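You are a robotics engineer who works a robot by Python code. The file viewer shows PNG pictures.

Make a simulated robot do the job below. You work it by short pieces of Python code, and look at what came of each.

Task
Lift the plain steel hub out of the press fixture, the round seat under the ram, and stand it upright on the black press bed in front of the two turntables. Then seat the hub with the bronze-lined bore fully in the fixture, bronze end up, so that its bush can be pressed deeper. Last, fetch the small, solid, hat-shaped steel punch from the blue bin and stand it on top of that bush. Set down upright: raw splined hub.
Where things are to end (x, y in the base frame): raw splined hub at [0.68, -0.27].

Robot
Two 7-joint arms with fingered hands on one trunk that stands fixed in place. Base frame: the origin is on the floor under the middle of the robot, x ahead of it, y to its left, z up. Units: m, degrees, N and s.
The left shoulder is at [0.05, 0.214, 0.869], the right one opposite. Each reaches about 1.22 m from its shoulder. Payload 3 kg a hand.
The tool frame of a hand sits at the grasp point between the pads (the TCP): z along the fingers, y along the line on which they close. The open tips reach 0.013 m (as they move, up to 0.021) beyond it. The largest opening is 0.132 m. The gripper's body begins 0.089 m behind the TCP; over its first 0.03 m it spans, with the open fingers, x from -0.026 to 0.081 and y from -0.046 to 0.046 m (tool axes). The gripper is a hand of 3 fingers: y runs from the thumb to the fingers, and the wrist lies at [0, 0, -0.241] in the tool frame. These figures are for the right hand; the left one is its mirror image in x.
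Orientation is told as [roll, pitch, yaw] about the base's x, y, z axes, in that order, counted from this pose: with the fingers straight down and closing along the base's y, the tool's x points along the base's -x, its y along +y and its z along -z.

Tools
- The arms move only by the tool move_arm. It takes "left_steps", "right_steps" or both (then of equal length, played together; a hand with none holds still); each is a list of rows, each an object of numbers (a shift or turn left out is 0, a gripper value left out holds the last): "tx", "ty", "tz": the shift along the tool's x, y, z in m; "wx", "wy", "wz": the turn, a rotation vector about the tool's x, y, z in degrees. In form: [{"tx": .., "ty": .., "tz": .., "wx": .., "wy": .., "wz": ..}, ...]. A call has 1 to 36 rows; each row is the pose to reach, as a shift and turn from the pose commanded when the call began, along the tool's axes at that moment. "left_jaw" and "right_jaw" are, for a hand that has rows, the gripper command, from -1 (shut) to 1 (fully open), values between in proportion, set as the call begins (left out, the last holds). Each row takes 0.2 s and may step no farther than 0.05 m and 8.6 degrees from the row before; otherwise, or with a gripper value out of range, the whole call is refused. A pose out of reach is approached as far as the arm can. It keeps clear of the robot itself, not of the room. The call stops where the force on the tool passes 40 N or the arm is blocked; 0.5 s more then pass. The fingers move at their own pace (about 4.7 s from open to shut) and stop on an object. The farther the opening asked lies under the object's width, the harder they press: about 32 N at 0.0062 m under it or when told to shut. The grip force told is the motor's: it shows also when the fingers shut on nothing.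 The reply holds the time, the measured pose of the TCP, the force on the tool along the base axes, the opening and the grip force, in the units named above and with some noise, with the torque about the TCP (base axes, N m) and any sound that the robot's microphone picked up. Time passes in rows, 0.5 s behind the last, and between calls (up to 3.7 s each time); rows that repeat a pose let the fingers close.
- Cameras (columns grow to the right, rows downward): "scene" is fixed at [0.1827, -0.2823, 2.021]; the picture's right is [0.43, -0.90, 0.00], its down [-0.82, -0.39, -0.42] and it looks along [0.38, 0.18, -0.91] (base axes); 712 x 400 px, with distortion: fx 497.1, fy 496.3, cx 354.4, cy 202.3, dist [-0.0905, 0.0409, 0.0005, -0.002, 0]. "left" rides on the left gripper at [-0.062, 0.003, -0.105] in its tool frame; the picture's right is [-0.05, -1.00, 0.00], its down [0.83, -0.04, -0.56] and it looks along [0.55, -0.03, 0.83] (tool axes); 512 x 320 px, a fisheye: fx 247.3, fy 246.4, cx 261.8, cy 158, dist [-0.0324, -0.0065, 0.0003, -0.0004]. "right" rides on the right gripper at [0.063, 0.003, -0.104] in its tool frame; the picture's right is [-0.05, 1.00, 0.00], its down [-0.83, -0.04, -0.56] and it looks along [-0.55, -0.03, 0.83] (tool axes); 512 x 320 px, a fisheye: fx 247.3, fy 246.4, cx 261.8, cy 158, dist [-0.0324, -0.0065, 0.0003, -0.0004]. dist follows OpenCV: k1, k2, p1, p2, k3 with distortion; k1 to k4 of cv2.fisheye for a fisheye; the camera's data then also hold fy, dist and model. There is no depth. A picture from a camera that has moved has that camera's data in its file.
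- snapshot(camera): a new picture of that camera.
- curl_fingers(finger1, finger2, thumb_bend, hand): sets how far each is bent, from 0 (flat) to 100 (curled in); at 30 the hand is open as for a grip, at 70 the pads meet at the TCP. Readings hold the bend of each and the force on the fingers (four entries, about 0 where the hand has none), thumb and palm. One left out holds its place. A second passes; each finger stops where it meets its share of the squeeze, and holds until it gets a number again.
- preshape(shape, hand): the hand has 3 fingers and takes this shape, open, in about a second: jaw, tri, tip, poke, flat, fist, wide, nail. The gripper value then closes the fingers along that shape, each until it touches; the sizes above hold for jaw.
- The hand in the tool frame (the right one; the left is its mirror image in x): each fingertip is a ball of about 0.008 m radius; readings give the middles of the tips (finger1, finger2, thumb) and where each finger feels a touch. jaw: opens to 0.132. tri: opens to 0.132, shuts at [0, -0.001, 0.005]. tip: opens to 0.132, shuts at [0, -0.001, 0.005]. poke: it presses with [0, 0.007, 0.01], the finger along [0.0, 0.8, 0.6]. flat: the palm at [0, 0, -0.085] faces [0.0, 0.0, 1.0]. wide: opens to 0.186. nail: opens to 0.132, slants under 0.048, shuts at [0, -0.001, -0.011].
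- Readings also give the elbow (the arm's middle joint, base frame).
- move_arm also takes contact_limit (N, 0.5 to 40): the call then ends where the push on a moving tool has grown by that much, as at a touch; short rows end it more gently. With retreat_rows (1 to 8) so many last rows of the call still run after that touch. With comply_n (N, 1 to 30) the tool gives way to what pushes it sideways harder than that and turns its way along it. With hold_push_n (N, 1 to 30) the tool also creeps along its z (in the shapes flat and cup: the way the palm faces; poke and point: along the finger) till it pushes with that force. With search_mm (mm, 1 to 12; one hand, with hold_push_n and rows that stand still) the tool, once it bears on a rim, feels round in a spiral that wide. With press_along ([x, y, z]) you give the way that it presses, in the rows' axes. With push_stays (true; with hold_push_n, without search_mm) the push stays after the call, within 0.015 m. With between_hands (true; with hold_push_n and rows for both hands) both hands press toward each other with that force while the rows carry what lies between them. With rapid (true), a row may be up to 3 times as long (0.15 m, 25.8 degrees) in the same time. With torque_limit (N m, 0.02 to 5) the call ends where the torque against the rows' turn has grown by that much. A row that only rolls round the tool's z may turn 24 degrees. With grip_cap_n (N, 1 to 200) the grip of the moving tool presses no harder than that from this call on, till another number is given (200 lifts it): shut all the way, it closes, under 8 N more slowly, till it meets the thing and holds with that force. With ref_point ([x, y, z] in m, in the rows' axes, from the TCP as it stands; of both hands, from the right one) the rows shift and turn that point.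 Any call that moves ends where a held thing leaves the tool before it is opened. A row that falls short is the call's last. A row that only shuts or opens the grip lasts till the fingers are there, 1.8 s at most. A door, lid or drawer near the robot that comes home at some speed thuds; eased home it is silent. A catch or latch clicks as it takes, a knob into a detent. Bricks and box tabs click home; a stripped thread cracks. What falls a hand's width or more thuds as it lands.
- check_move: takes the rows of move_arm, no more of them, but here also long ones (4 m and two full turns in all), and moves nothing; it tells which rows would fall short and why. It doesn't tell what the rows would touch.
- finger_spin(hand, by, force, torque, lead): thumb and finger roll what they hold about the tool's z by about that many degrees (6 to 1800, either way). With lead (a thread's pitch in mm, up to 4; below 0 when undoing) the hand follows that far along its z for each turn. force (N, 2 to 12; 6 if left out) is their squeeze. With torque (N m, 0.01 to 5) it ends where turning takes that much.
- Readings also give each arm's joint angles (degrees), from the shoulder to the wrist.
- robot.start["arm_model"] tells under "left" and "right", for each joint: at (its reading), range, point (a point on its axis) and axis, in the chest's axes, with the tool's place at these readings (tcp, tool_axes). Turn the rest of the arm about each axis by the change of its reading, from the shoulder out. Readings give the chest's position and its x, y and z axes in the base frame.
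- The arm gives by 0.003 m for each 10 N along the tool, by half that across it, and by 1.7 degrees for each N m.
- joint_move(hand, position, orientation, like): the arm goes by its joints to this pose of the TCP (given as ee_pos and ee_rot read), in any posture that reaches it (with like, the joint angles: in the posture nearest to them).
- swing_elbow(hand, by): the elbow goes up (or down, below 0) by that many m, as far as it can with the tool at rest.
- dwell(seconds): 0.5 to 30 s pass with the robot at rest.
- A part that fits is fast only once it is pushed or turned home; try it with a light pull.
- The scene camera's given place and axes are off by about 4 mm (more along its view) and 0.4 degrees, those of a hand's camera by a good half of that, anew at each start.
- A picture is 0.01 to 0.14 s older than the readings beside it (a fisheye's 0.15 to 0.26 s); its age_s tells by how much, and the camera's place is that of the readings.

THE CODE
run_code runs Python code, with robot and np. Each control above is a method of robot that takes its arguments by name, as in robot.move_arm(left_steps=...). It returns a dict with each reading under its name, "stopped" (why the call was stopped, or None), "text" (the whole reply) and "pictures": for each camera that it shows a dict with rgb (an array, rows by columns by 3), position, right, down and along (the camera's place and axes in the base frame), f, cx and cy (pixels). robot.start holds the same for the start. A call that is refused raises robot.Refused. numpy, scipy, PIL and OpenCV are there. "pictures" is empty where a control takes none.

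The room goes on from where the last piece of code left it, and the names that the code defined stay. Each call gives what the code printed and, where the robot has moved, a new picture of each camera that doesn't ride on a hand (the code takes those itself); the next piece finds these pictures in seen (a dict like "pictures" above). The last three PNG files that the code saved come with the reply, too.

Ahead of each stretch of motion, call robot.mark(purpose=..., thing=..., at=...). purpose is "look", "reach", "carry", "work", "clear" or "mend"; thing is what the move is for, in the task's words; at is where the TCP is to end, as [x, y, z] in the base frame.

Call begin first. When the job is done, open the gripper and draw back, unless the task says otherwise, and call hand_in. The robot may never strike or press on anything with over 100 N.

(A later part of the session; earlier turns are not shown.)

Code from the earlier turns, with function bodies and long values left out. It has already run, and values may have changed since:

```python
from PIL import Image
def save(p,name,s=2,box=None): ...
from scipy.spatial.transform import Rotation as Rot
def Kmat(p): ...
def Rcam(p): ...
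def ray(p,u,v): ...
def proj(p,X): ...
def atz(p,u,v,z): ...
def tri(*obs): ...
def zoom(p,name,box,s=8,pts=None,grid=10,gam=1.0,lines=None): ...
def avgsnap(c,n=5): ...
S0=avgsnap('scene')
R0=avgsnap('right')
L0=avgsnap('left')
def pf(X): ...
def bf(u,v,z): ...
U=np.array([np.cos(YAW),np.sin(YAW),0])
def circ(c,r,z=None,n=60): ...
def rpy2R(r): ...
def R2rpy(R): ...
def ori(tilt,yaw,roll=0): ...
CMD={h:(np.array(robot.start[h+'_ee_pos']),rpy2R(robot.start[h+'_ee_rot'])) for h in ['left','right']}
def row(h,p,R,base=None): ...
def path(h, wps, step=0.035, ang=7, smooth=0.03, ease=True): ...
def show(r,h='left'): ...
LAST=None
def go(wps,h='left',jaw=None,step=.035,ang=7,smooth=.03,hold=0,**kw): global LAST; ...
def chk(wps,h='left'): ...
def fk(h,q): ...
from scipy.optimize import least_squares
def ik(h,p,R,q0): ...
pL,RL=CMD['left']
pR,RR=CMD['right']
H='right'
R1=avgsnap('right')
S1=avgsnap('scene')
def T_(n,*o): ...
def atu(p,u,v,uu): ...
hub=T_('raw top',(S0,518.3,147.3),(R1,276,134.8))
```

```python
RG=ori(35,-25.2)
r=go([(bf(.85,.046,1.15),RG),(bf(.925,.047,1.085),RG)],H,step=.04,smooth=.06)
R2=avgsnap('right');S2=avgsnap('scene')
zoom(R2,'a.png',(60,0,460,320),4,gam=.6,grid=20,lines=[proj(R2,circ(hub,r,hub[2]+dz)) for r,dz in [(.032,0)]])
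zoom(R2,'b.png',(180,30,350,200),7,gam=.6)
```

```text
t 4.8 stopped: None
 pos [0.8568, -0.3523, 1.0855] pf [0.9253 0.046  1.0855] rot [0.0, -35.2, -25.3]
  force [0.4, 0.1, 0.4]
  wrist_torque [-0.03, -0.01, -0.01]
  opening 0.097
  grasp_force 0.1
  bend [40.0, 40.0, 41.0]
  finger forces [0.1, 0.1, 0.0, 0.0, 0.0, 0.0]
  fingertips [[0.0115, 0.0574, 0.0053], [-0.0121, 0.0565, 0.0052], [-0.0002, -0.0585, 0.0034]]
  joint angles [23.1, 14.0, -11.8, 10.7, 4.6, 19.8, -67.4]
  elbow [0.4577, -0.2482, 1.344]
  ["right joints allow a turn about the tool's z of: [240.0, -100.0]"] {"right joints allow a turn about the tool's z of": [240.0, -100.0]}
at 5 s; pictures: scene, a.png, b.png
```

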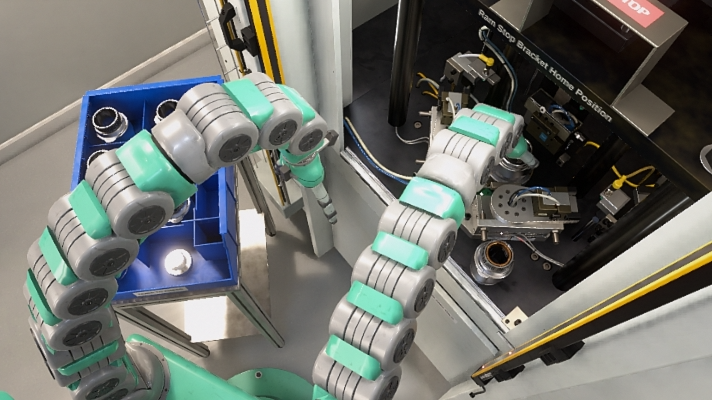

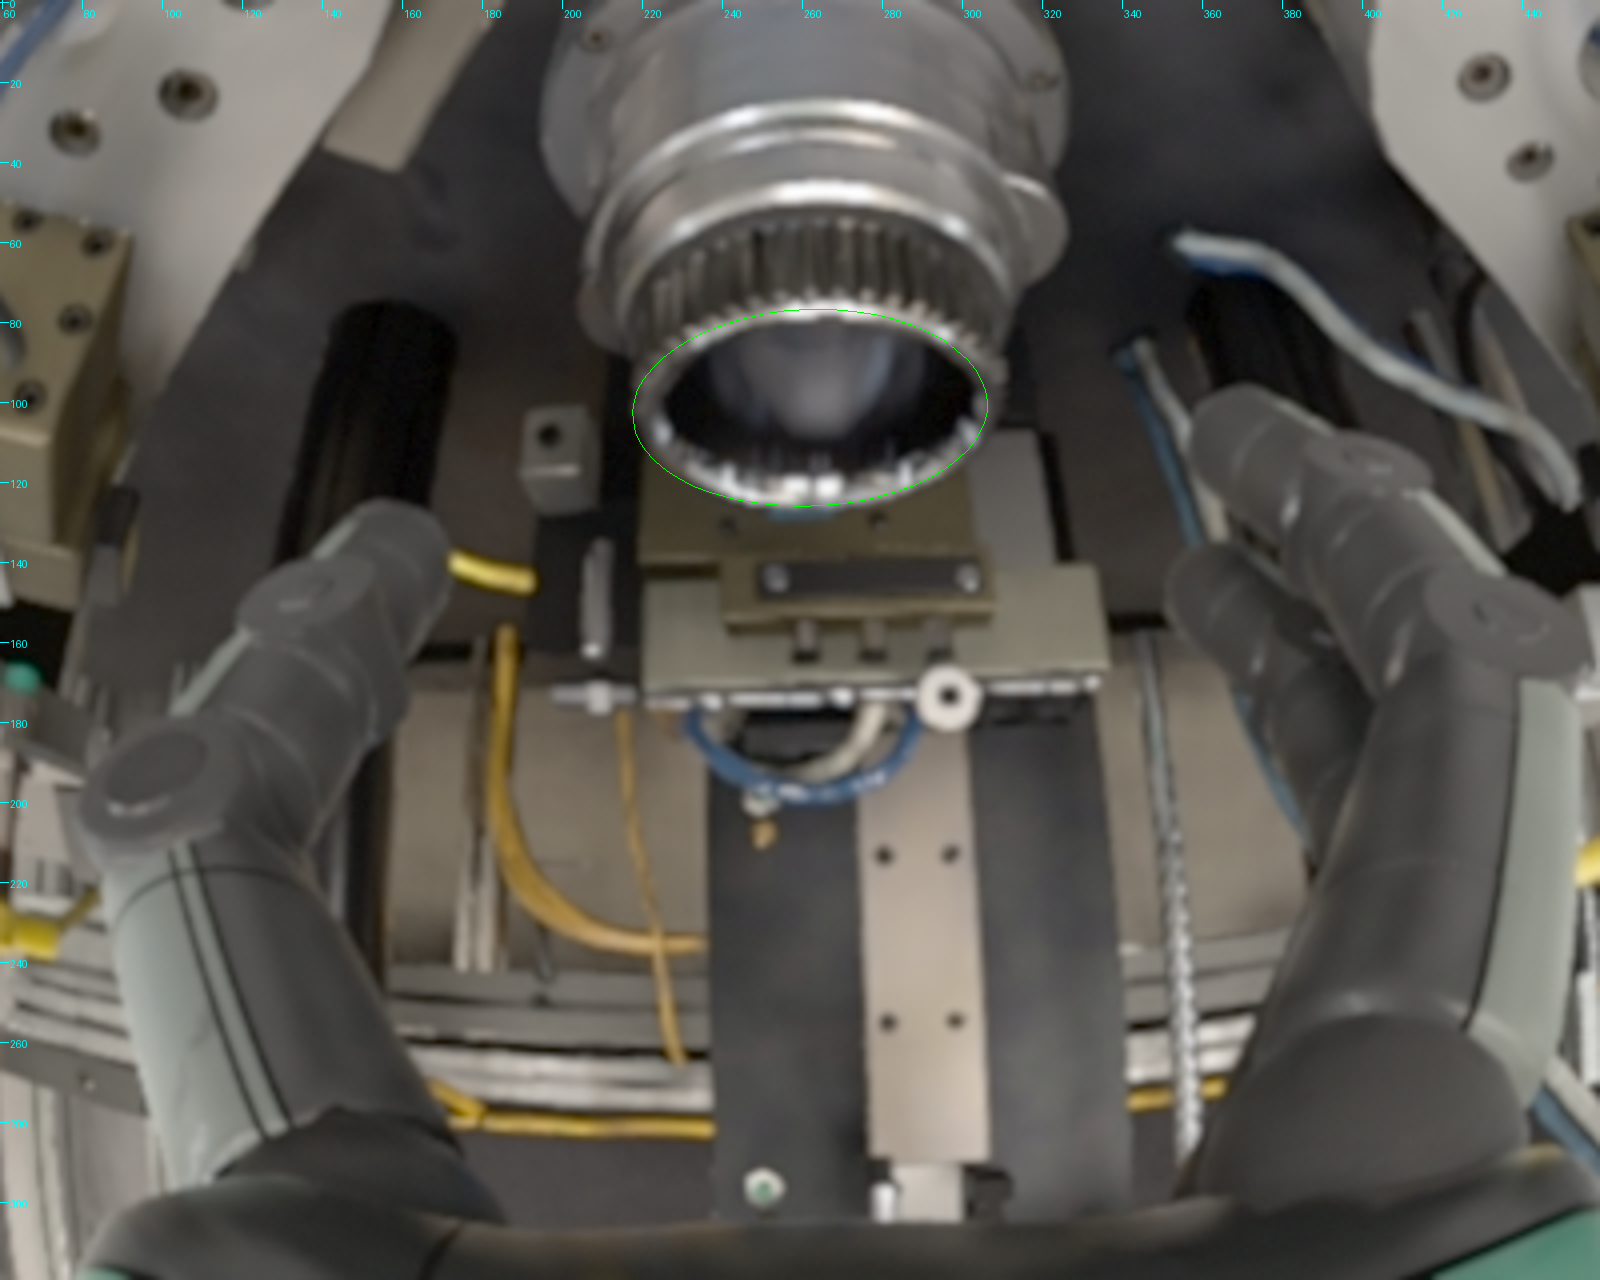

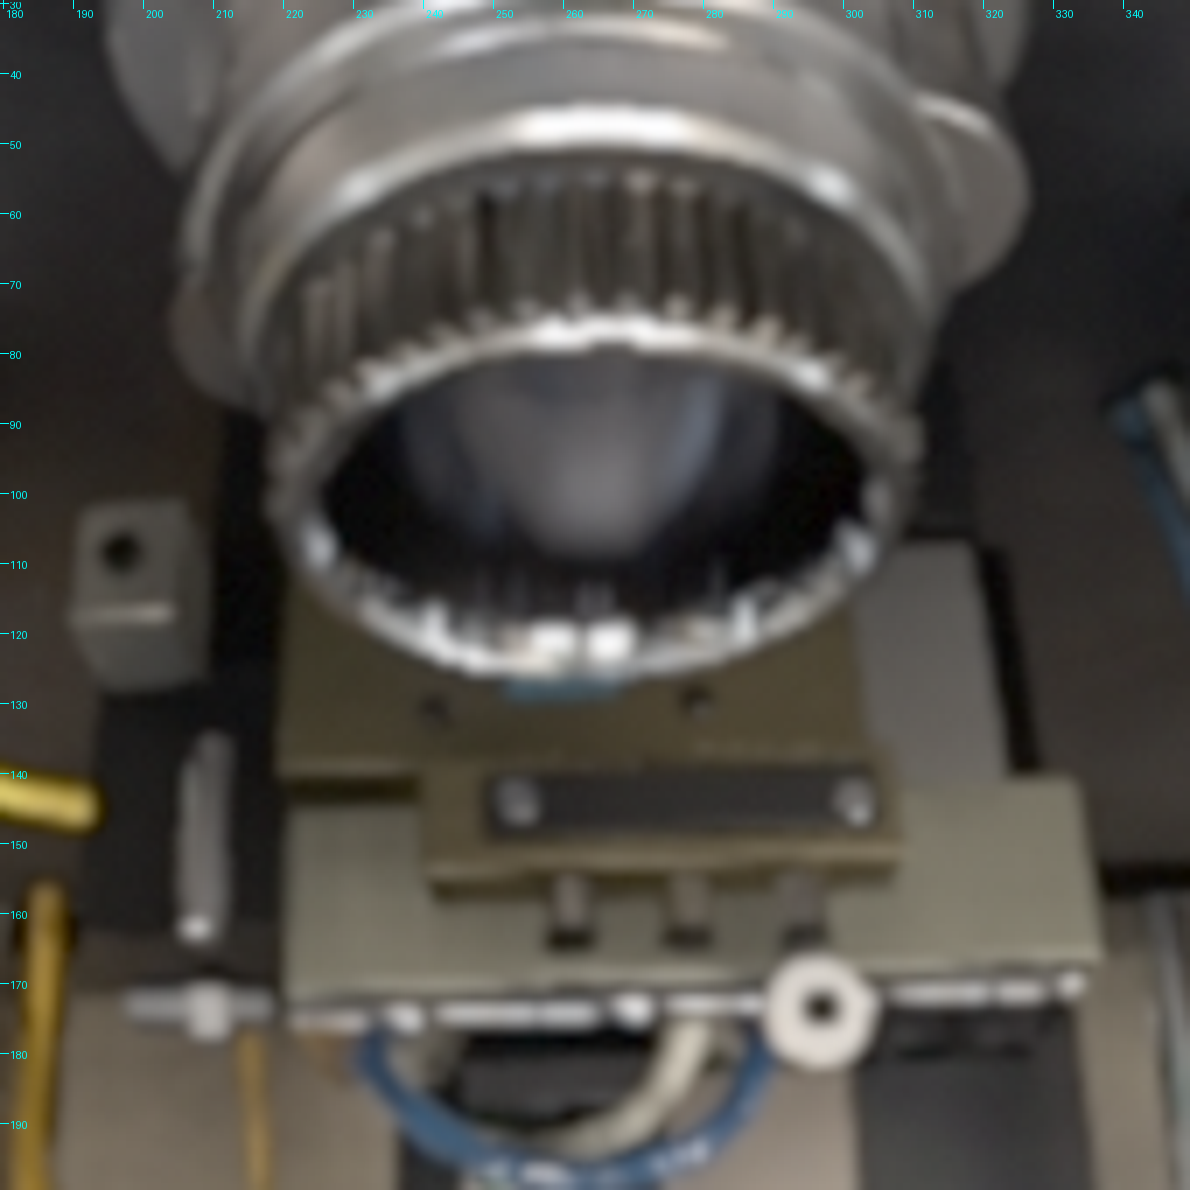

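```python
from scipy.ndimage import gaussian_filter,map_coordinates
def blob(p,u,v,s,dark=True):
    g=np.asarray(p['rgb'],float).mean(2); d=gaussian_filter(g,s)-gaussian_filter(g,2*s)
    xs=np.arange(-2.5,2.51,.1);X,Y=np.meshgrid(u+xs,v+xs);val=map_coordinates(d,[Y,X],order=3)
    i=np.argmin(val) if dark else np.argmax(val);return X.flat[i],Y.flat[i]
PIC=dict(S0=S0,R0=R0,R1=R1,R2=R2)
cand=dict(R1=[(237,105.7),(236.2,97.5),(225.2,92),(210.5,92.5),(202.2,99),(204.7,107),(228.5,111),(345,95.5),(358.5,94.7),(334.7,101.5),(333.2,108.7),(341.2,113)],R0=[(361,247),(357,243.2),(347,243.8),(338.3,248.6),(335,254.5),(339.3,258.2),(357.5,253)],R2=[(106,23),(78,32.7),(430.2,18.5),(441.7,39.5)])
tracks=[]
for uv in [(507,191),(500.2,196),(499.8,204.3),(506.3,211.8),(516.2,213.5),(523.2,208.3),(449.2,145.3),(458,145.5),(464.2,139.7),(463,132.2),(442,139.7)]:
    uv=blob(S0,*uv,1.2);X=atz(S0,*uv,1.03);tr={'S0':uv}
    for k,cs in cand.items():
        q=proj(PIC[k],X)[0];d=np.linalg.norm(np.array(cs)-q,axis=1);i=d.argmin()
        if d[i]<(12 if k=='R2' else 4): tr[k]=blob(PIC[k],*cs[i],2.5 if k=='R2' else 1.3)
    print({k:np.round(v,1) for k,v in tr.items()});tracks.append(tr)
tracks+=[dict(S0=(541.7,108.7),R1=blob(R1,290,163.5,.8),R2=blob(R2,296.8,173.6,1.5)),dict(S0=blob(S0,559,162.3,1),R1=blob(R1,241,131.5,1),R2=blob(R2,196.7,108.3,2)),
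 dict(S0=(534.3,255.8),R0=(288.5,214.5)),dict(S0=(546.2,265.8),R0=(273.8,215.6)),dict(S0=(467,215.7),R0=(367.8,199.5),R1=(252.5,33.5)),dict(S0=(417,124.2),R1=(388.7,65.3)),dict(R1=(266.7,231),R2=(250.2,296.3))]
for a,b in zip([(282.2,185.2),(291,185),(283.2,207),(292,206.7)],[(280.3,213),(297.2,212.7),(281.5,254.8),(298.3,254.3)]): tracks.append(dict(R1=blob(R1,*a,1),R2=blob(R2,*b,1.5)))
def adj(p,x):
    q=dict(p);R=Rcam(p);q['position']=p['position']+R@x[:3];R=R@Rot.from_rotvec(x[3:6]).as_matrix()
    q['right'],q['down'],q['along']=R.T;return q
def bundle(PIC,tracks):
    tracks=[t for t in tracks if len(t)>1];ks=[k for k in PIC if k[0]=='R']
    X0=np.array([tri(*[(PIC[k],*v) for k,v in t.items()])[0] for t in tracks])
    sig=np.r_[.004,.004,.006,[np.radians(.4)]*3,[.0022]*3,[np.radians(.22)]*3,np.tile([.0003]*3+[np.radians(.08)]*3,len(ks))];n=len(sig)
    def cams(x):
        C={'S0':adj(PIC['S0'],x[:6])}
        for i,k in enumerate(ks):C[k]=adj(PIC[k],x[6:12]+x[12+6*i:18+6*i])
        return C
    def f(x):
        C=cams(x);X=x[n:].reshape(-1,3)
        return np.r_[x[:n]/sig,np.concatenate([(proj(C[k],X[i])[0]-v)/.35 for i,t in enumerate(tracks) for k,v in t.items()])]
    s=least_squares(f,np.r_[np.zeros(n),X0.ravel()],loss='soft_l1',f_scale=2,x_scale=.001)
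    print('rms px',np.sqrt(np.mean(s.fun[n:]**2))*.35,'scene',s.x[:3],np.degrees(s.x[3:6]),'right',s.x[6:9],np.degrees(s.x[9:12]))
    return s.x[:6],s.x[6:12],cams(s.x),s.x[n:].reshape(-1,3)
XS,XR,C,XX=bundle(PIC,tracks)
for x in XX:print(pf(x))
```

```text
{'S0': array([507.2, 191.3]), 'R1': array([237.1, 106. ]), 'R0': array([358., 253.])}
{'S0': array([500.2, 196.3]), 'R1': array([236.1,  97.9]), 'R0': array([361.1, 247.2])}
{'S0': array([499.9, 204.7]), 'R1': array([225.3,  92.3]), 'R0': array([357. , 243.2])}
{'S0': array([506.5, 212.1]), 'R1': array([210.5,  92.8]), 'R0': array([347. , 243.9])}
{'S0': array([516.3, 213.7]), 'R1': array([202.4,  99.4]), 'R0': array([338.1, 248.5])}
{'S0': array([523.1, 208.5]), 'R1': array([204.8, 107.2]), 'R0': array([335.1, 254.6])}
{'S0': array([449.2, 145.7]), 'R1': array([345.2,  95.8])}
{'S0': array([458.3, 145.7]), 'R1': array([334.8, 101.7])}
{'S0': array([464.1, 139.9]), 'R1': array([333.4, 109.1]), 'R2': array([430.5,  18.2])}
{'S0': array([463.1, 132.5]), 'R1': array([340.8, 113.3]), 'R2': array([441.8,  39.7])}
{'S0': array([442.1, 139.9]), 'R1': array([358.4,  94.9])}
rms px 0.12428364244622893 scene [-0.0028 -0.0017 -0.0001] [-0.1869 -0.0387 -0.0792] right [-0.0011  0.0005 -0.0044] [ 0.1549 -0.0765  0.2855]
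[ 0.8558 -0.0152  1.0346]
[ 0.8348 -0.0139  1.0341]
[ 0.8195 -0.0276  1.0334]
[ 0.8183 -0.0496  1.0328]
[ 0.8325 -0.0657  1.0328]
[ 0.8537 -0.0672  1.0332]
[0.8358 0.1524 1.0363]
[0.8527 0.1391 1.0358]
[0.8731 0.1408 1.0365]
[0.8866 0.1571 1.0369]
[0.8344 0.1746 1.0353]
[1.0712 0.0782 1.056 ]
[ 1.0477 -0.0332  0.978 ]
[ 0.8541 -0.1558  0.9087]
[ 0.8585 -0.1909  0.9071]
[0.7854 0.0158 0.943 ]
[0.8823 0.2927 0.9182]
[1.1397 0.0158 1.2016]
[1.127  0.0599 1.0914]
[1.129  0.0807 1.0919]
[1.1323 0.0589 1.1458]
[1.1312 0.0796 1.1467]
at 5 s; pictures: none, as the robot has not moved
```

```python
def sph(p,c,r=.008):
    d=c-p['position'];D=np.linalg.norm(d);d=d/D;a=np.cross(d,[0.1,0.3,1]);a/=np.linalg.norm(a);b=np.cross(d,a);t=np.linspace(0,2*np.pi,50);k=np.tan(np.arcsin(r/D))
    return proj(p,p['position']+d+k*(np.outer(np.cos(t),a)+np.outer(np.sin(t),b)))
def tips(r,h='right'): return np.array(r[h+'_ee_pos'])+np.array(r[h+'_fingertips'])@rpy2R(r[h+'_ee_rot']).T
r2=r
for p,rr in [(R0,robot.start),(R2,r2)]:
    Rt=rpy2R(rr['right_ee_rot']);print(Rt.T@(p['position']-rr['right_ee_pos']),Rt.T@Rcam(p))
def side(names,out):
    ims=[Image.open(n) for n in names];W=sum(i.width for i in ims);im=Image.new('RGB',(W,max(i.height for i in ims)));x=0
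    for i in ims: im.paste(i,(x,0));x+=i.width
    im.save(out)
zoom(R0,'t1.bmp',(105,115,165,175),12,lines=[sph(R0,c) for c in tips(robot.start)],gam=.8)
zoom(R0,'t2.bmp',(365,90,430,175),12,lines=[sph(R0,c) for c in tips(robot.start)],gam=.8)
side(['t1.bmp','t2.bmp'],'a.png')
zoom(R2,'t1.bmp',(125,115,185,175),12,lines=[sph(R2,c) for c in tips(r2)],gam=.5)
zoom(R2,'t2.bmp',(340,90,405,175),12,lines=[sph(R2,c) for c in tips(r2)],gam=.5)
side(['t1.bmp','t2.bmp'],'b.png')
```

```text
[ 0.0629  0.0017 -0.1029] [[-0.0503 -0.8294 -0.5564]
 [ 0.9988 -0.0429 -0.0265]
 [-0.002  -0.557   0.8305]]
[ 0.0614  0.0036 -0.1035] [[-0.0532 -0.8311 -0.5536]
 [ 0.9986 -0.0449 -0.0285]
 [-0.0012 -0.5544  0.8323]]
at 5 s; pictures: a.png, b.png
```

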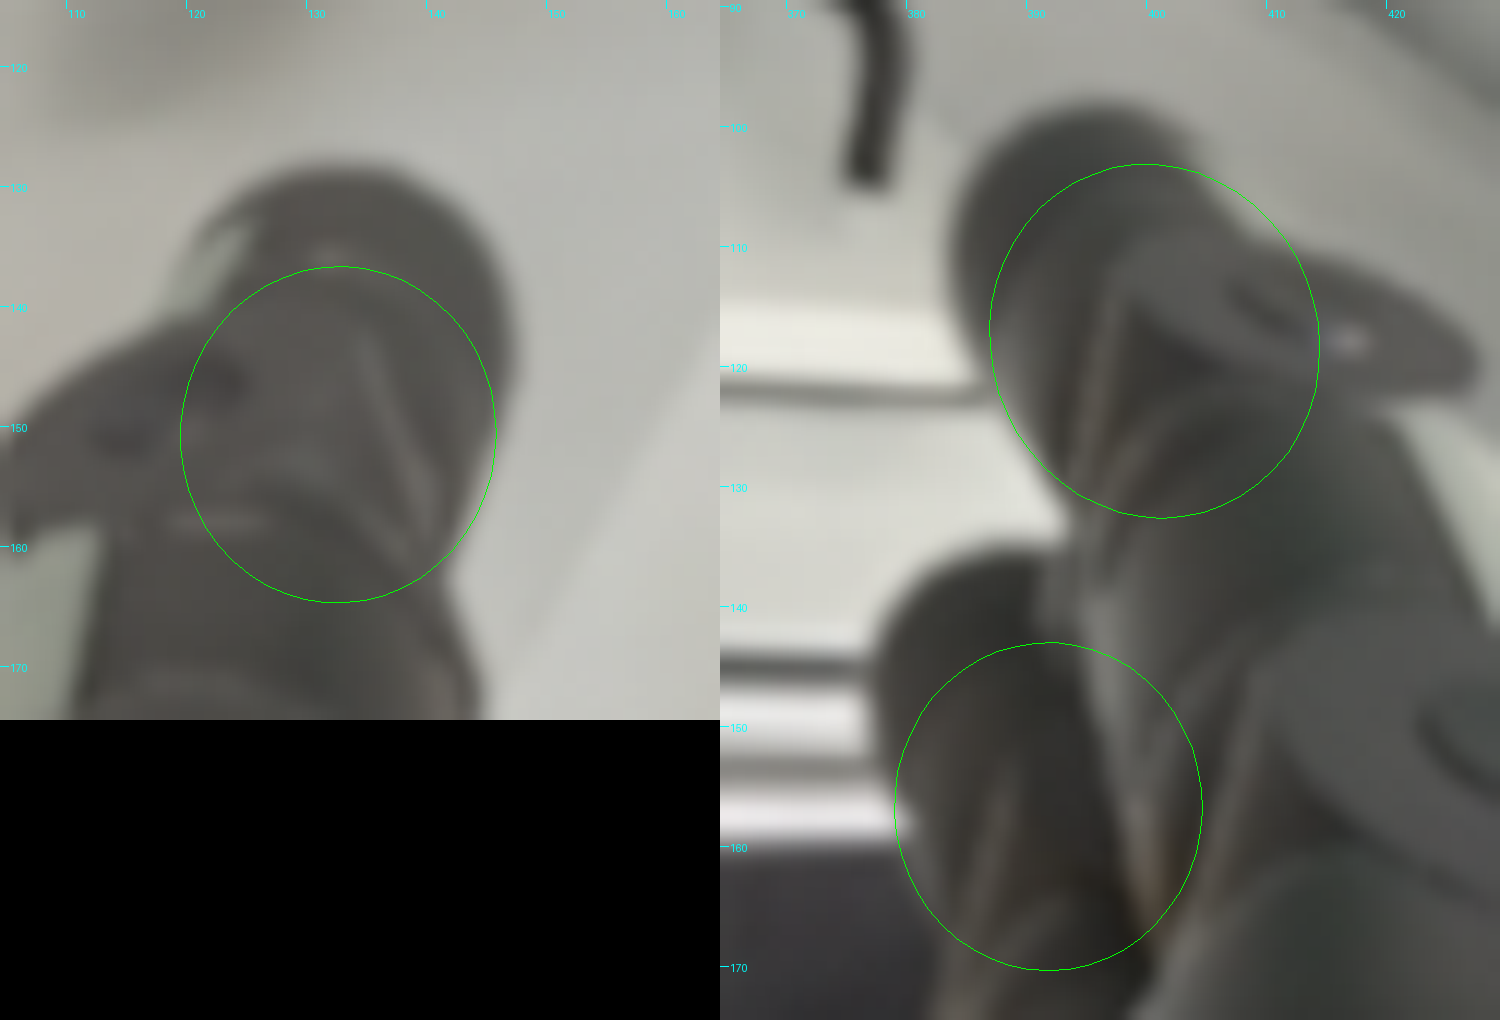

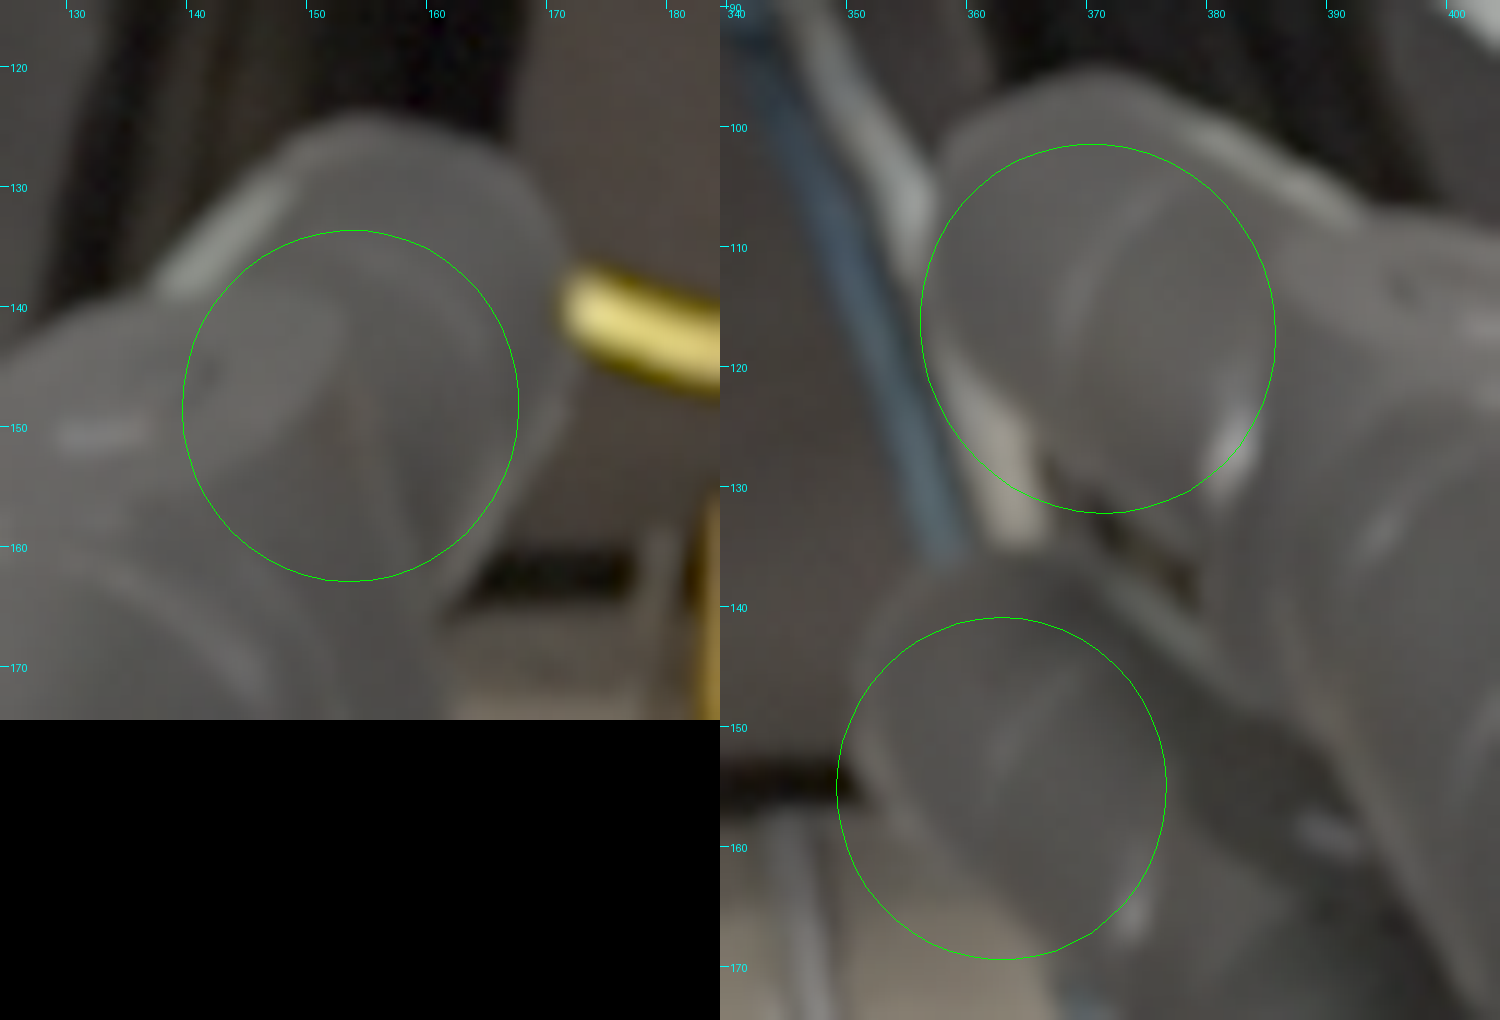

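```python
CT=dict(R2);CT['position']=np.array([.063,.003,-.104]);Rm=np.array([[-.0517,-.8302,-.555],[.9987,-.0439,-.0275],[-.0016,-.5557,.8314]]);CT['right'],CT['down'],CT['along']=Rm.T
TP=np.array([[.012,.0743,.005],[-.012,.0743,.005],[0,-.0747,.004]]);TO=proj(CT,TP)+np.array([[-2.5,-5],[-2,-6],[1.5,-6.5]])
def bundle(PIC,tracks,level):
    ks=[k for k in PIC if k[0]=='R']
    X0=np.array([tri(*[(PIC[k],*v) for k,v in t.items()])[0] for t in tracks])
    sig=np.r_[.004,.004,.006,[np.radians(.4)]*3,[.0022]*3,[np.radians(.22)]*3,np.tile([.0003]*3+[np.radians(.06)]*3,len(ks))];n=len(sig)
    def cams(x):
        C={'S0':adj(PIC['S0'],x[:6])}
        for i,k in enumerate(ks):C[k]=adj(PIC[k],x[6:12]+x[12+6*i:18+6*i])
        return C
    def f(x):
        C=cams(x);X=x[n:].reshape(-1,3)
        return np.r_[x[:n]/sig,(proj(adj(CT,x[6:12]),TP)-TO).ravel()/2.5,np.concatenate([(X[g,2]-X[g,2].mean())/.0005 for g in level]),np.concatenate([(proj(C[k],X[i])[0]-v)/.3 for i,t in enumerate(tracks) for k,v in t.items()])]
    s=least_squares(f,np.r_[np.zeros(n),X0.ravel()],loss='soft_l1',f_scale=2,x_scale=.001)
    print('rms',np.sqrt(np.mean(s.fun[n:]**2)),'scene',s.x[:3],np.degrees(s.x[3:6]),'right',s.x[6:9],np.degrees(s.x[9:12]))
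    return s.x[:6],s.x[6:12],cams(s.x),s.x[n:].reshape(-1,3)
XS,XR,C,XX=bundle(PIC,tracks,[list(range(11)),[13,14,16]])
for x in XX[[0,8,11,13,14,16,18,20]]:print(pf(x))
def fitc(p,uvs,z):
    X=np.array([atz(p,u,v,z) for u,v in uvs]);A=np.c_[2*X[:,:2],np.ones(len(X))];s=np.linalg.lstsq(A,(X[:,:2]**2).sum(1),rcond=None)[0]
    return np.array([s[0],s[1],z]),np.sqrt(s[2]+s[0]**2+s[1]**2)
rim=[(264,76.3),(234,83.5),(295.5,82.5),(222.5,100),(305,99),(226,110),(240,120),(262,124.3),(286,120),(301,110)]
for z in [1.03,1.033,1.036,1.039]:
    c,rr=fitc(C['R2'],rim,z);print(z,pf(c),rr,proj(C['S0'],c),proj(C['R1'],c))
```

```text
rms 0.45646936331764376 scene [-0.0042 -0.0014  0.0009] [-0.0754  0.0575 -0.0739] right [-0.0007  0.0035 -0.0051] [ 0.0702 -0.0318  0.0057]
[ 0.8551 -0.0147  1.0389]
[0.8738 0.1413 1.0388]
[1.0706 0.0787 1.0596]
[ 0.8519 -0.1548  0.9166]
[ 0.8551 -0.1896  0.9166]
[0.8857 0.295  0.9167]
[1.1276 0.0609 1.0948]
[1.1329 0.0601 1.1492]
1.03 [0.9751 0.0473 1.03  ] 0.03340037475006704 [[521.4007 145.7214]] [[276.2848 134.018 ]]
1.033 [0.9707 0.0474 1.033 ] 0.03248833241550405 [[520.5083 146.0556]] [[276.4089 134.3266]]
1.036 [0.9662 0.0474 1.036 ] 0.031576290080943946 [[519.6094 146.3922]] [[276.5358 134.6421]]
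1.039 [0.9618 0.0475 1.039 ] 0.030664247746385636 [[518.7041 146.7311]] [[276.6654 134.9646]]
at 5 s; pictures: none, as the robot has not moved
```

```python
RG=ori(30,-25.2)
def rs(n=5): return adj(avgsnap('right',n),XR)
def ss(n=5): return adj(avgsnap('scene',n),XS)
G1=bf(.960,.0478,1.031)
robot.mark(purpose='reach',thing='plain steel hub (raw splined hub)',at=G1.round(3).tolist())
r=go([(bf(.952,.0478,1.055),RG),(G1,RG)],H,jaw=0.3,step=.02,smooth=.02)
R3=rs()
hub=bf(.962,.0475,1.039)
zoom(R3,'a.png',(120,20,410,230),5,gam=.6,grid=20,lines=[proj(R3,circ(hub,rr,hub[2]+dz)) for rr,dz in [(.031,0),(.0375,-.024)]]+[sph(R3,c) for c in tips(r)])
```

```text
t 6.2 stopped: None
 pos [0.8903, -0.3649, 1.0327] pf [0.9609 0.0489 1.0327] rot [-0.2, -29.9, -24.8]
  force [0.4, 0.2, 0.0]
  wrist_torque [0.01, 0.01, -0.01]
  opening 0.0842
  grasp_force 0.0
  bend [44.0, 44.0, 45.0]
  finger forces [0.1, 0.0, 0.0, 0.1, 0.0, 0.0]
  fingertips [[0.0125, 0.0505, 0.0051], [-0.0125, 0.0511, 0.0055], [-0.0005, -0.0518, 0.0037]]
  joint angles [27.4, 18.7, -13.2, 5.4, 2.8, 23.8, -66.8]
  elbow [0.5107, -0.2828, 1.281]
  ["right joints allow a turn about the tool's z of: [240.0, -110.0]"] {"right joints allow a turn about the tool's z of": [240.0, -110.0]}
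at 6 s; pictures: scene, a.png
```

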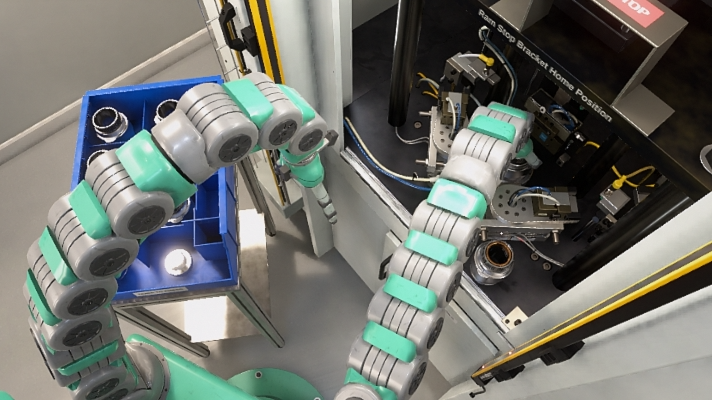

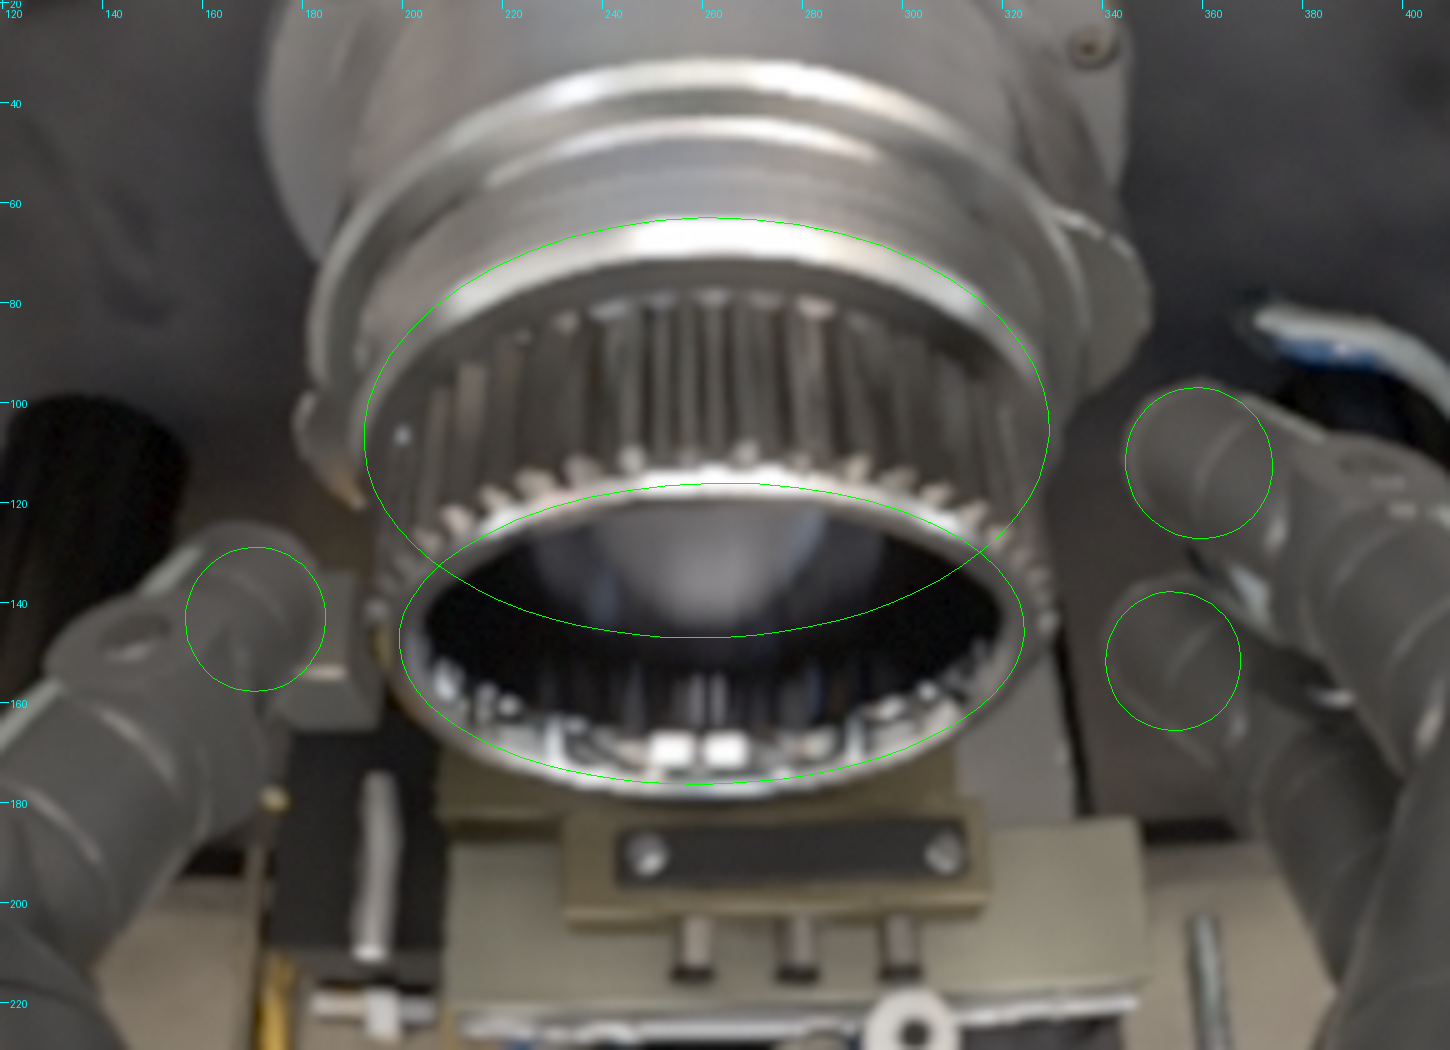

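```python
def meas(h='right',n=12):
    rr=[robot.snapshot(camera='scene') for _ in range(n)]
    if h+'_ee_pos' not in rr[0]: print(rr[0].keys());return
    return {k:np.mean([x[h+'_'+k] for x in rr],0) for k in ['ee_pos','ee_rot','force','wrist_torque']}
def grip(j,n=1,h='right',**kw):
    global LAST
    LAST=robot.move_arm(**{h+'_steps':[{'tx':0}]*n,h+'_jaw':j},**kw);show(LAST,h);return LAST
r=grip(-1,1)
print(r['text'])
R4=rs()
zoom(R4,'a.png',(120,20,410,230),5,gam=.6,grid=20,lines=[proj(R4,circ(hub,rr,hub[2]+dz)) for rr,dz in [(.031,0),(.0375,-.024)]]+[sph(R4,c) for c in tips(r)])
print(meas(n=2))
```

```text
t 8.2 stopped: None
 pos [0.8904, -0.3659, 1.0318] pf [0.9615 0.048  1.0318] rot [0.0, -30.0, -24.8]
  force [0.7, -1.7, -0.3]
  wrist_torque [0.09, 0.02, 0.03]
  opening 0.0599
  grasp_force 32.4
  bend [50.0, 53.0, 51.0]
  finger forces [14.4, 15.1, 0.1, 0.0, 31.2, 0.0]
  fingertips [[0.0127, 0.0409, 0.0045], [-0.0124, 0.0347, 0.0053], [0.0007, -0.0397, 0.0038]]
  joint angles [27.4, 18.7, -13.1, 5.4, 3.0, 23.8, -67.0]
  elbow [0.5109, -0.2845, 1.2816]
  ["right joints allow a turn about the tool's z of: [240.0, -110.0]"] {'right_mean force': [0.24, -0.37, 0.13], 'right_touch': [[0.0119, 0.0361, 0.006], [-0.0113, 0.0308, 0.0031], [0.0, -0.0343, 0.0031]], "right joints allow a turn about the tool's z of": [240.0, -110.0]}
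t: 8.2
left_ee_pos: [0.5325, -0.0098, 1.1438]
left_ee_rot: [0.0, 0.0, -23.0]
left_force: [0.4, 0.4, -0.1]
left_mean force: [0.01, 0.06, -0.09]
left_wrist_torque: [0.01, 0.01, 0.0]
left_opening: 0.1319
left_grasp_force: 0.0
left_shape: jaw
left_bend: [30.0, 30.0, 30.0]
left_finger forces: [0.0, 0.0, 0.0, 0.1, 0.0, 0.0]
left_fingertips: [[-0.0114, 0.0747, 0.0051], [0.0124, 0.0747, 0.0052], [-0.0002, -0.0744, 0.004]]
left_joint angles: [-27.2, 7.1, 1.4, 14.7, -2.7, 33.3, 92.7]
left_elbow: [0.3072, 0.0976, 1.457]
right_ee_pos: [0.8904, -0.3659, 1.0318]
right_ee_rot: [0.0, -30.0, -24.8]
right_force: [0.7, -1.7, -0.3]
right_mean force: [0.24, -0.37, 0.13]
right_wrist_torque: [0.09, 0.02, 0.03]
right_opening: 0.0599
right_grasp_force: 32.4
right_shape: jaw
right_bend: [50.0, 53.0, 51.0]
right_finger forces: [14.4, 15.1, 0.1, 0.0, 31.2, 0.0]
right_fingertips: [[0.0127, 0.0409, 0.0045], [-0.0124, 0.0347, 0.0053], [0.0007, -0.0397, 0.0038]]
right_touch: [[0.0119, 0.0361, 0.006], [-0.0113, 0.0308, 0.0031], [0.0, -0.0343, 0.0031]]
right_joint angles: [27.4, 18.7, -13.1, 5.4, 3.0, 23.8, -67.0]
right_elbow: [0.5109, -0.2845, 1.2816]
right joints allow a turn about the tool's z of: [240.0, -110.0]
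chest position: [-0.001, 0.0003, 0.9541]
chest axes: [[1.0, -0.0001, 0.0], [0.0001, 1.0, 0.0], [0.0, 0.0, 1.0]]
dict_keys(['stopped', 'text', 'taken', 'pictures'])
None
at 8 s; pictures: scene, a.png
```

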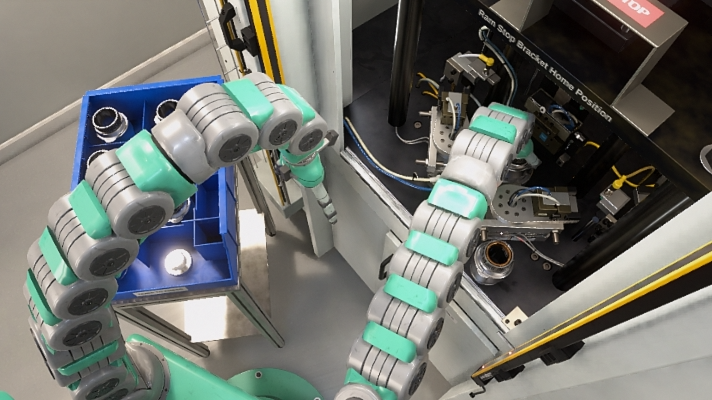

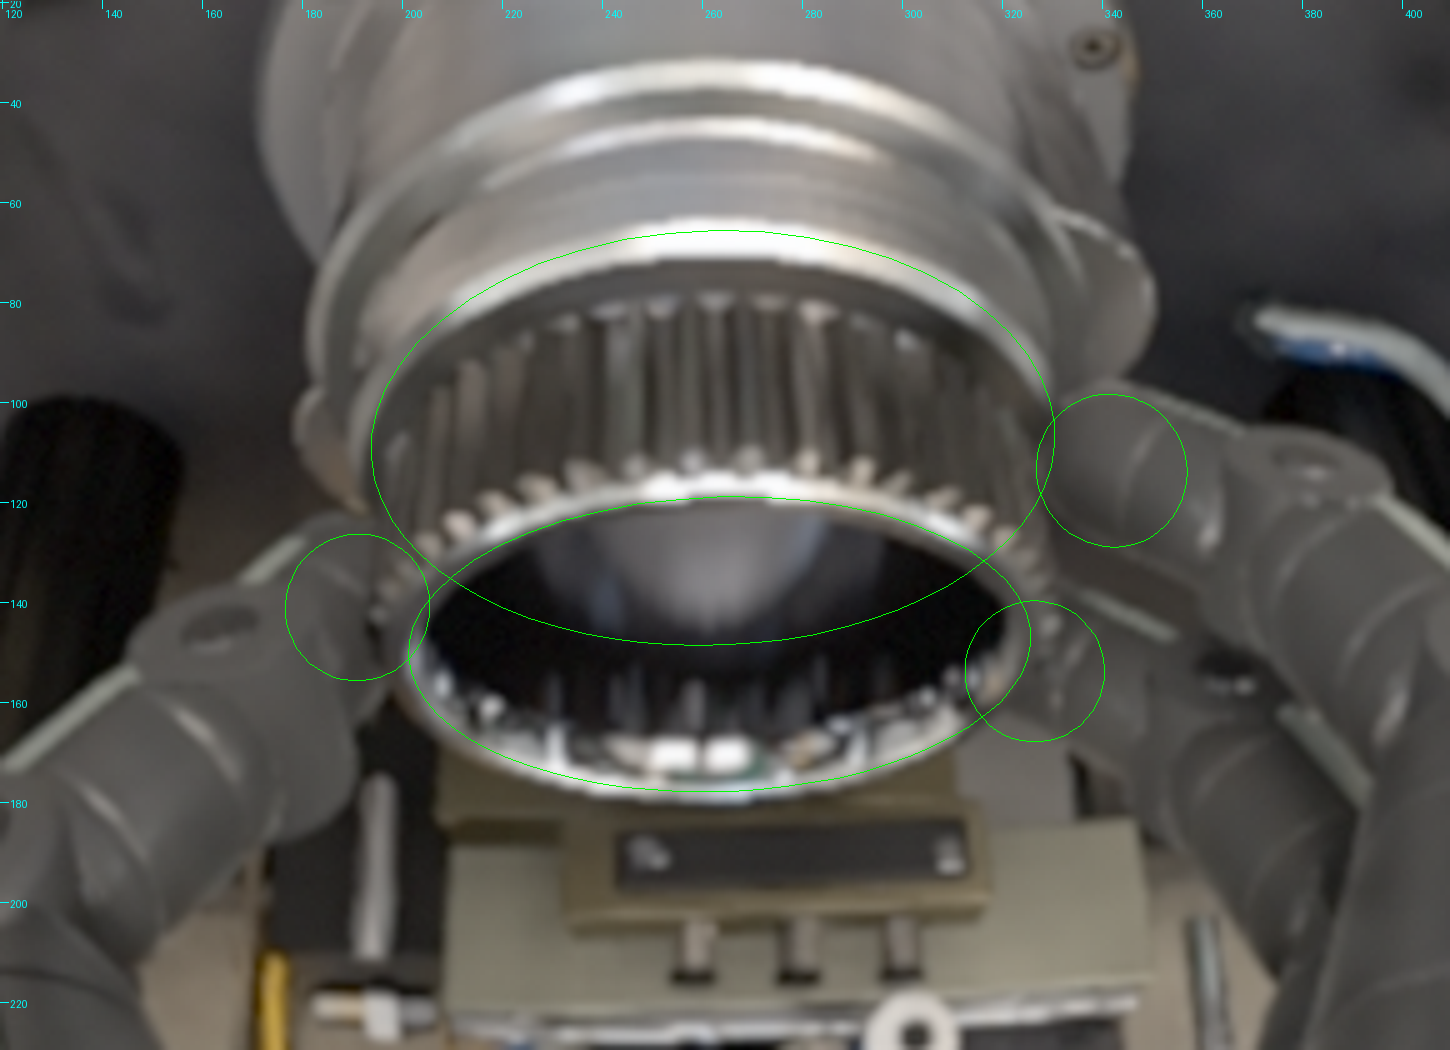

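```python
gr1=r
robot.mark(purpose='carry',thing='plain steel hub (raw splined hub)',at=[0.685,-0.27,1.012])
r=go([(G1+[0,0,.045],RG)],H,step=.01)
R5=rs()
zoom(R5,'a.png',(120,0,410,230),5,gam=.6,grid=20,lines=[proj(R5,circ(hub,rr,hub[2]+dz+.045)) for rr,dz in [(.031,0),(.0375,-.024)]])
```

```text
t 9.6 stopped: stopped in row 6 (right hand): the held thing left the tool; the commanded pose is now the measured one
 pos [0.8883, -0.3667, 1.0741] pf [0.9599 0.0464 1.0741] rot [-0.2, -30.1, -24.9]
  force [-0.2, 0.4, 0.3]
  wrist_torque [-0.01, 0.0, 0.01]
  opening 0.017
  grasp_force 0.1
  bend [68.0, 69.0, 66.0]
  finger forces [0.0, 0.0, 0.0, 0.0, 0.0, 0.1]
  fingertips [[0.0114, 0.0132, 0.0041], [-0.0124, 0.011, 0.0029], [-0.0004, -0.011, 0.001]]
  joint angles [27.0, 19.4, -12.3, 2.6, 1.6, 26.9, -67.5]
  elbow [0.5088, -0.2892, 1.2872]
  ["right joints allow a turn about the tool's z of: [250.0, -100.0]", 'stopped in row 6 (right hand): the held thing left the tool; the commanded pose is now the measured one'] {"right joints allow a turn about the tool's z of": [250.0, -100.0]}
at 10 s; pictures: scene, a.png
```

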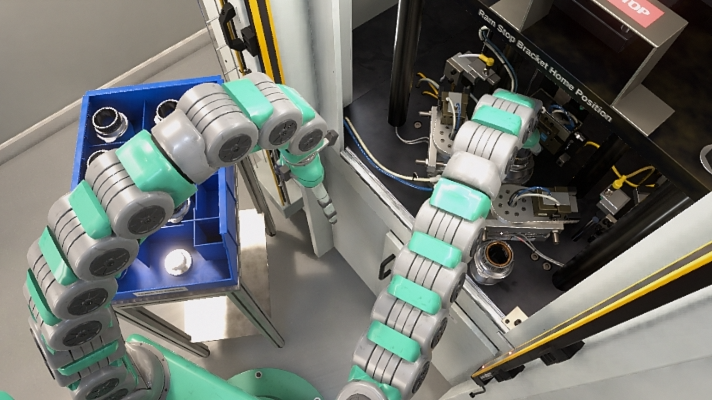

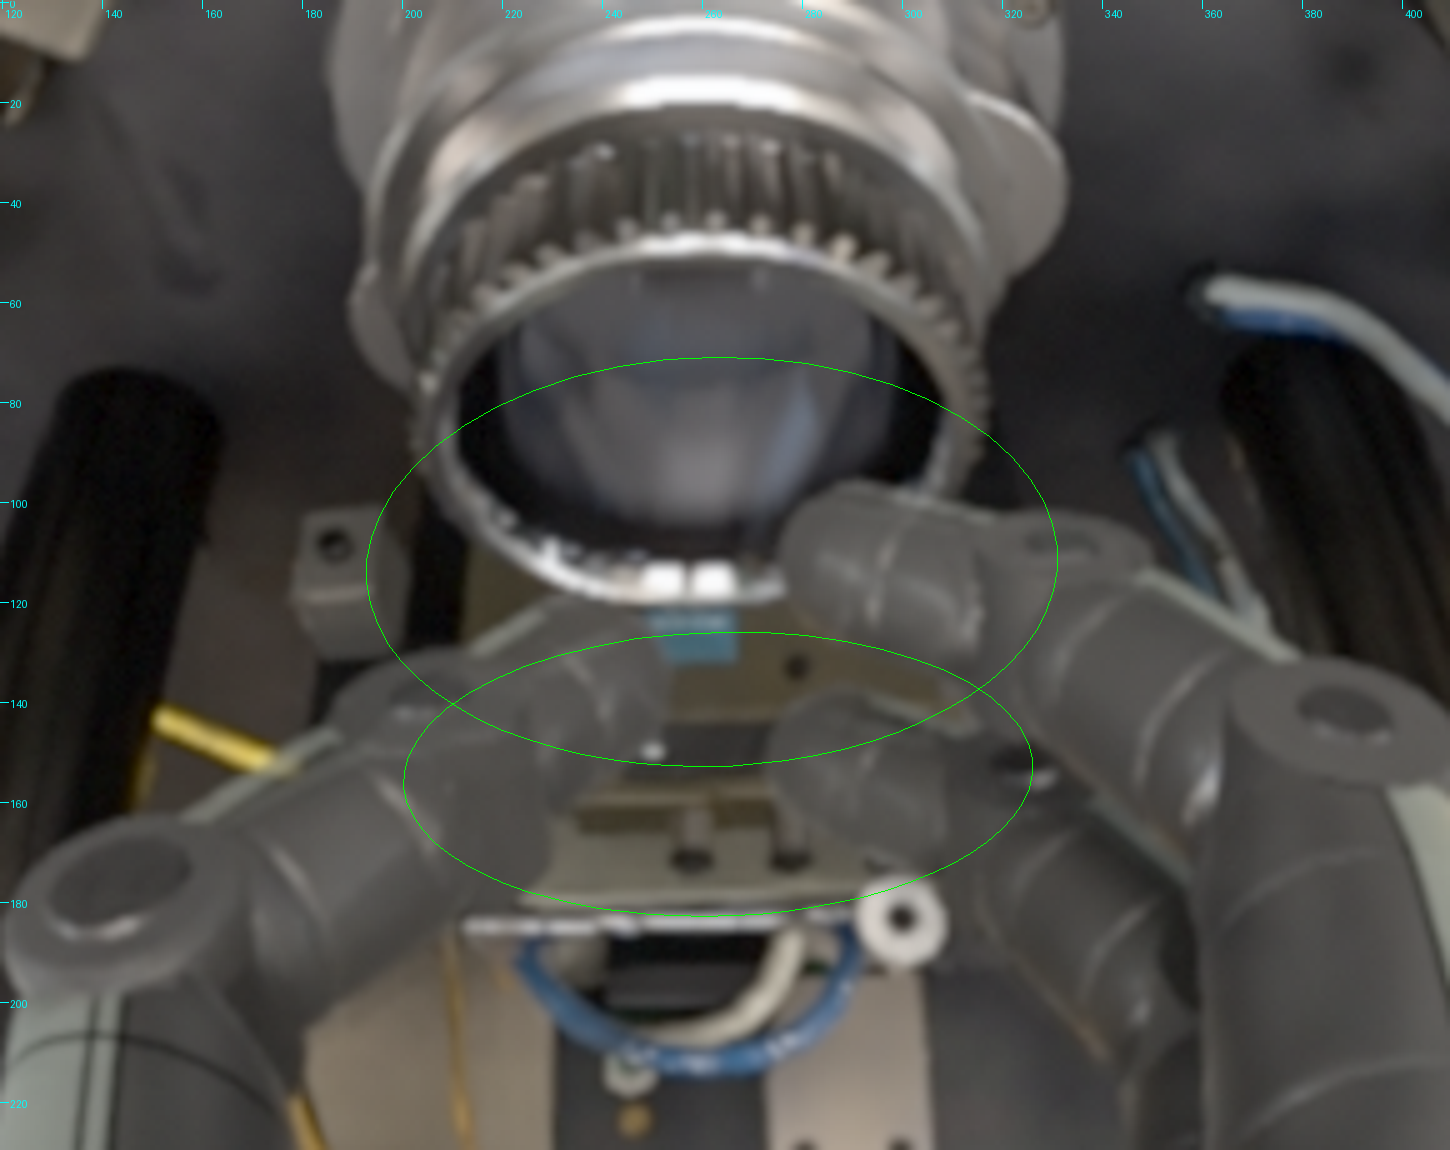

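```python
R2c=adj(R2,XR);R1c=adj(R1,XR);R0c=adj(R0,XR);S0c=adj(S0,XS)
T_('fix screw',(R2c,320,19),(R3,338,28.8),(R5,326,1.5))
T_('fix screw L',(R2c,320,19),(R3,338,28.8),(S0c,491,154.5))
T_('fix screw R',(R2c,208.3,8.8),(S0c,529.5,172.5))
T_('washer',(R2c,296.8,173.6),(R3,302.5,226.3),(R5,300,183))
zoom(R3,'a.png',(150,0,370,130),7,gam=.8)
zoom(R2,'b.png',(180,0,345,100),9,gam=.8)
zoom(S0,'t1.bmp',(475,128,540,190),13,gam=.8);zoom(S1,'t2.bmp',(462,232,522,294),13,gam=.8);side(['t1.bmp','t2.bmp'],'c.png')
```

```text
fix screw [ 0.8877 -0.3107  0.9699] pf [0.9355 0.0969 0.9699] [0.0005, 0.0008, 0.0005]
fix screw L [ 0.8807 -0.3127  0.9797] pf [0.93   0.092  0.9797] [0.0027, 0.0012, 0.0037]
fix screw R [ 0.868  -0.4101  0.9507] pf [ 0.96   -0.0015  0.9507] [0.0238, 0.0238]
washer [ 1.0023 -0.3846  1.0579] pf [1.0707 0.0788 1.0579] [0.0016, 0.0005, 0.0012]
at 10 s; pictures: a.png, b.png, c.png
```

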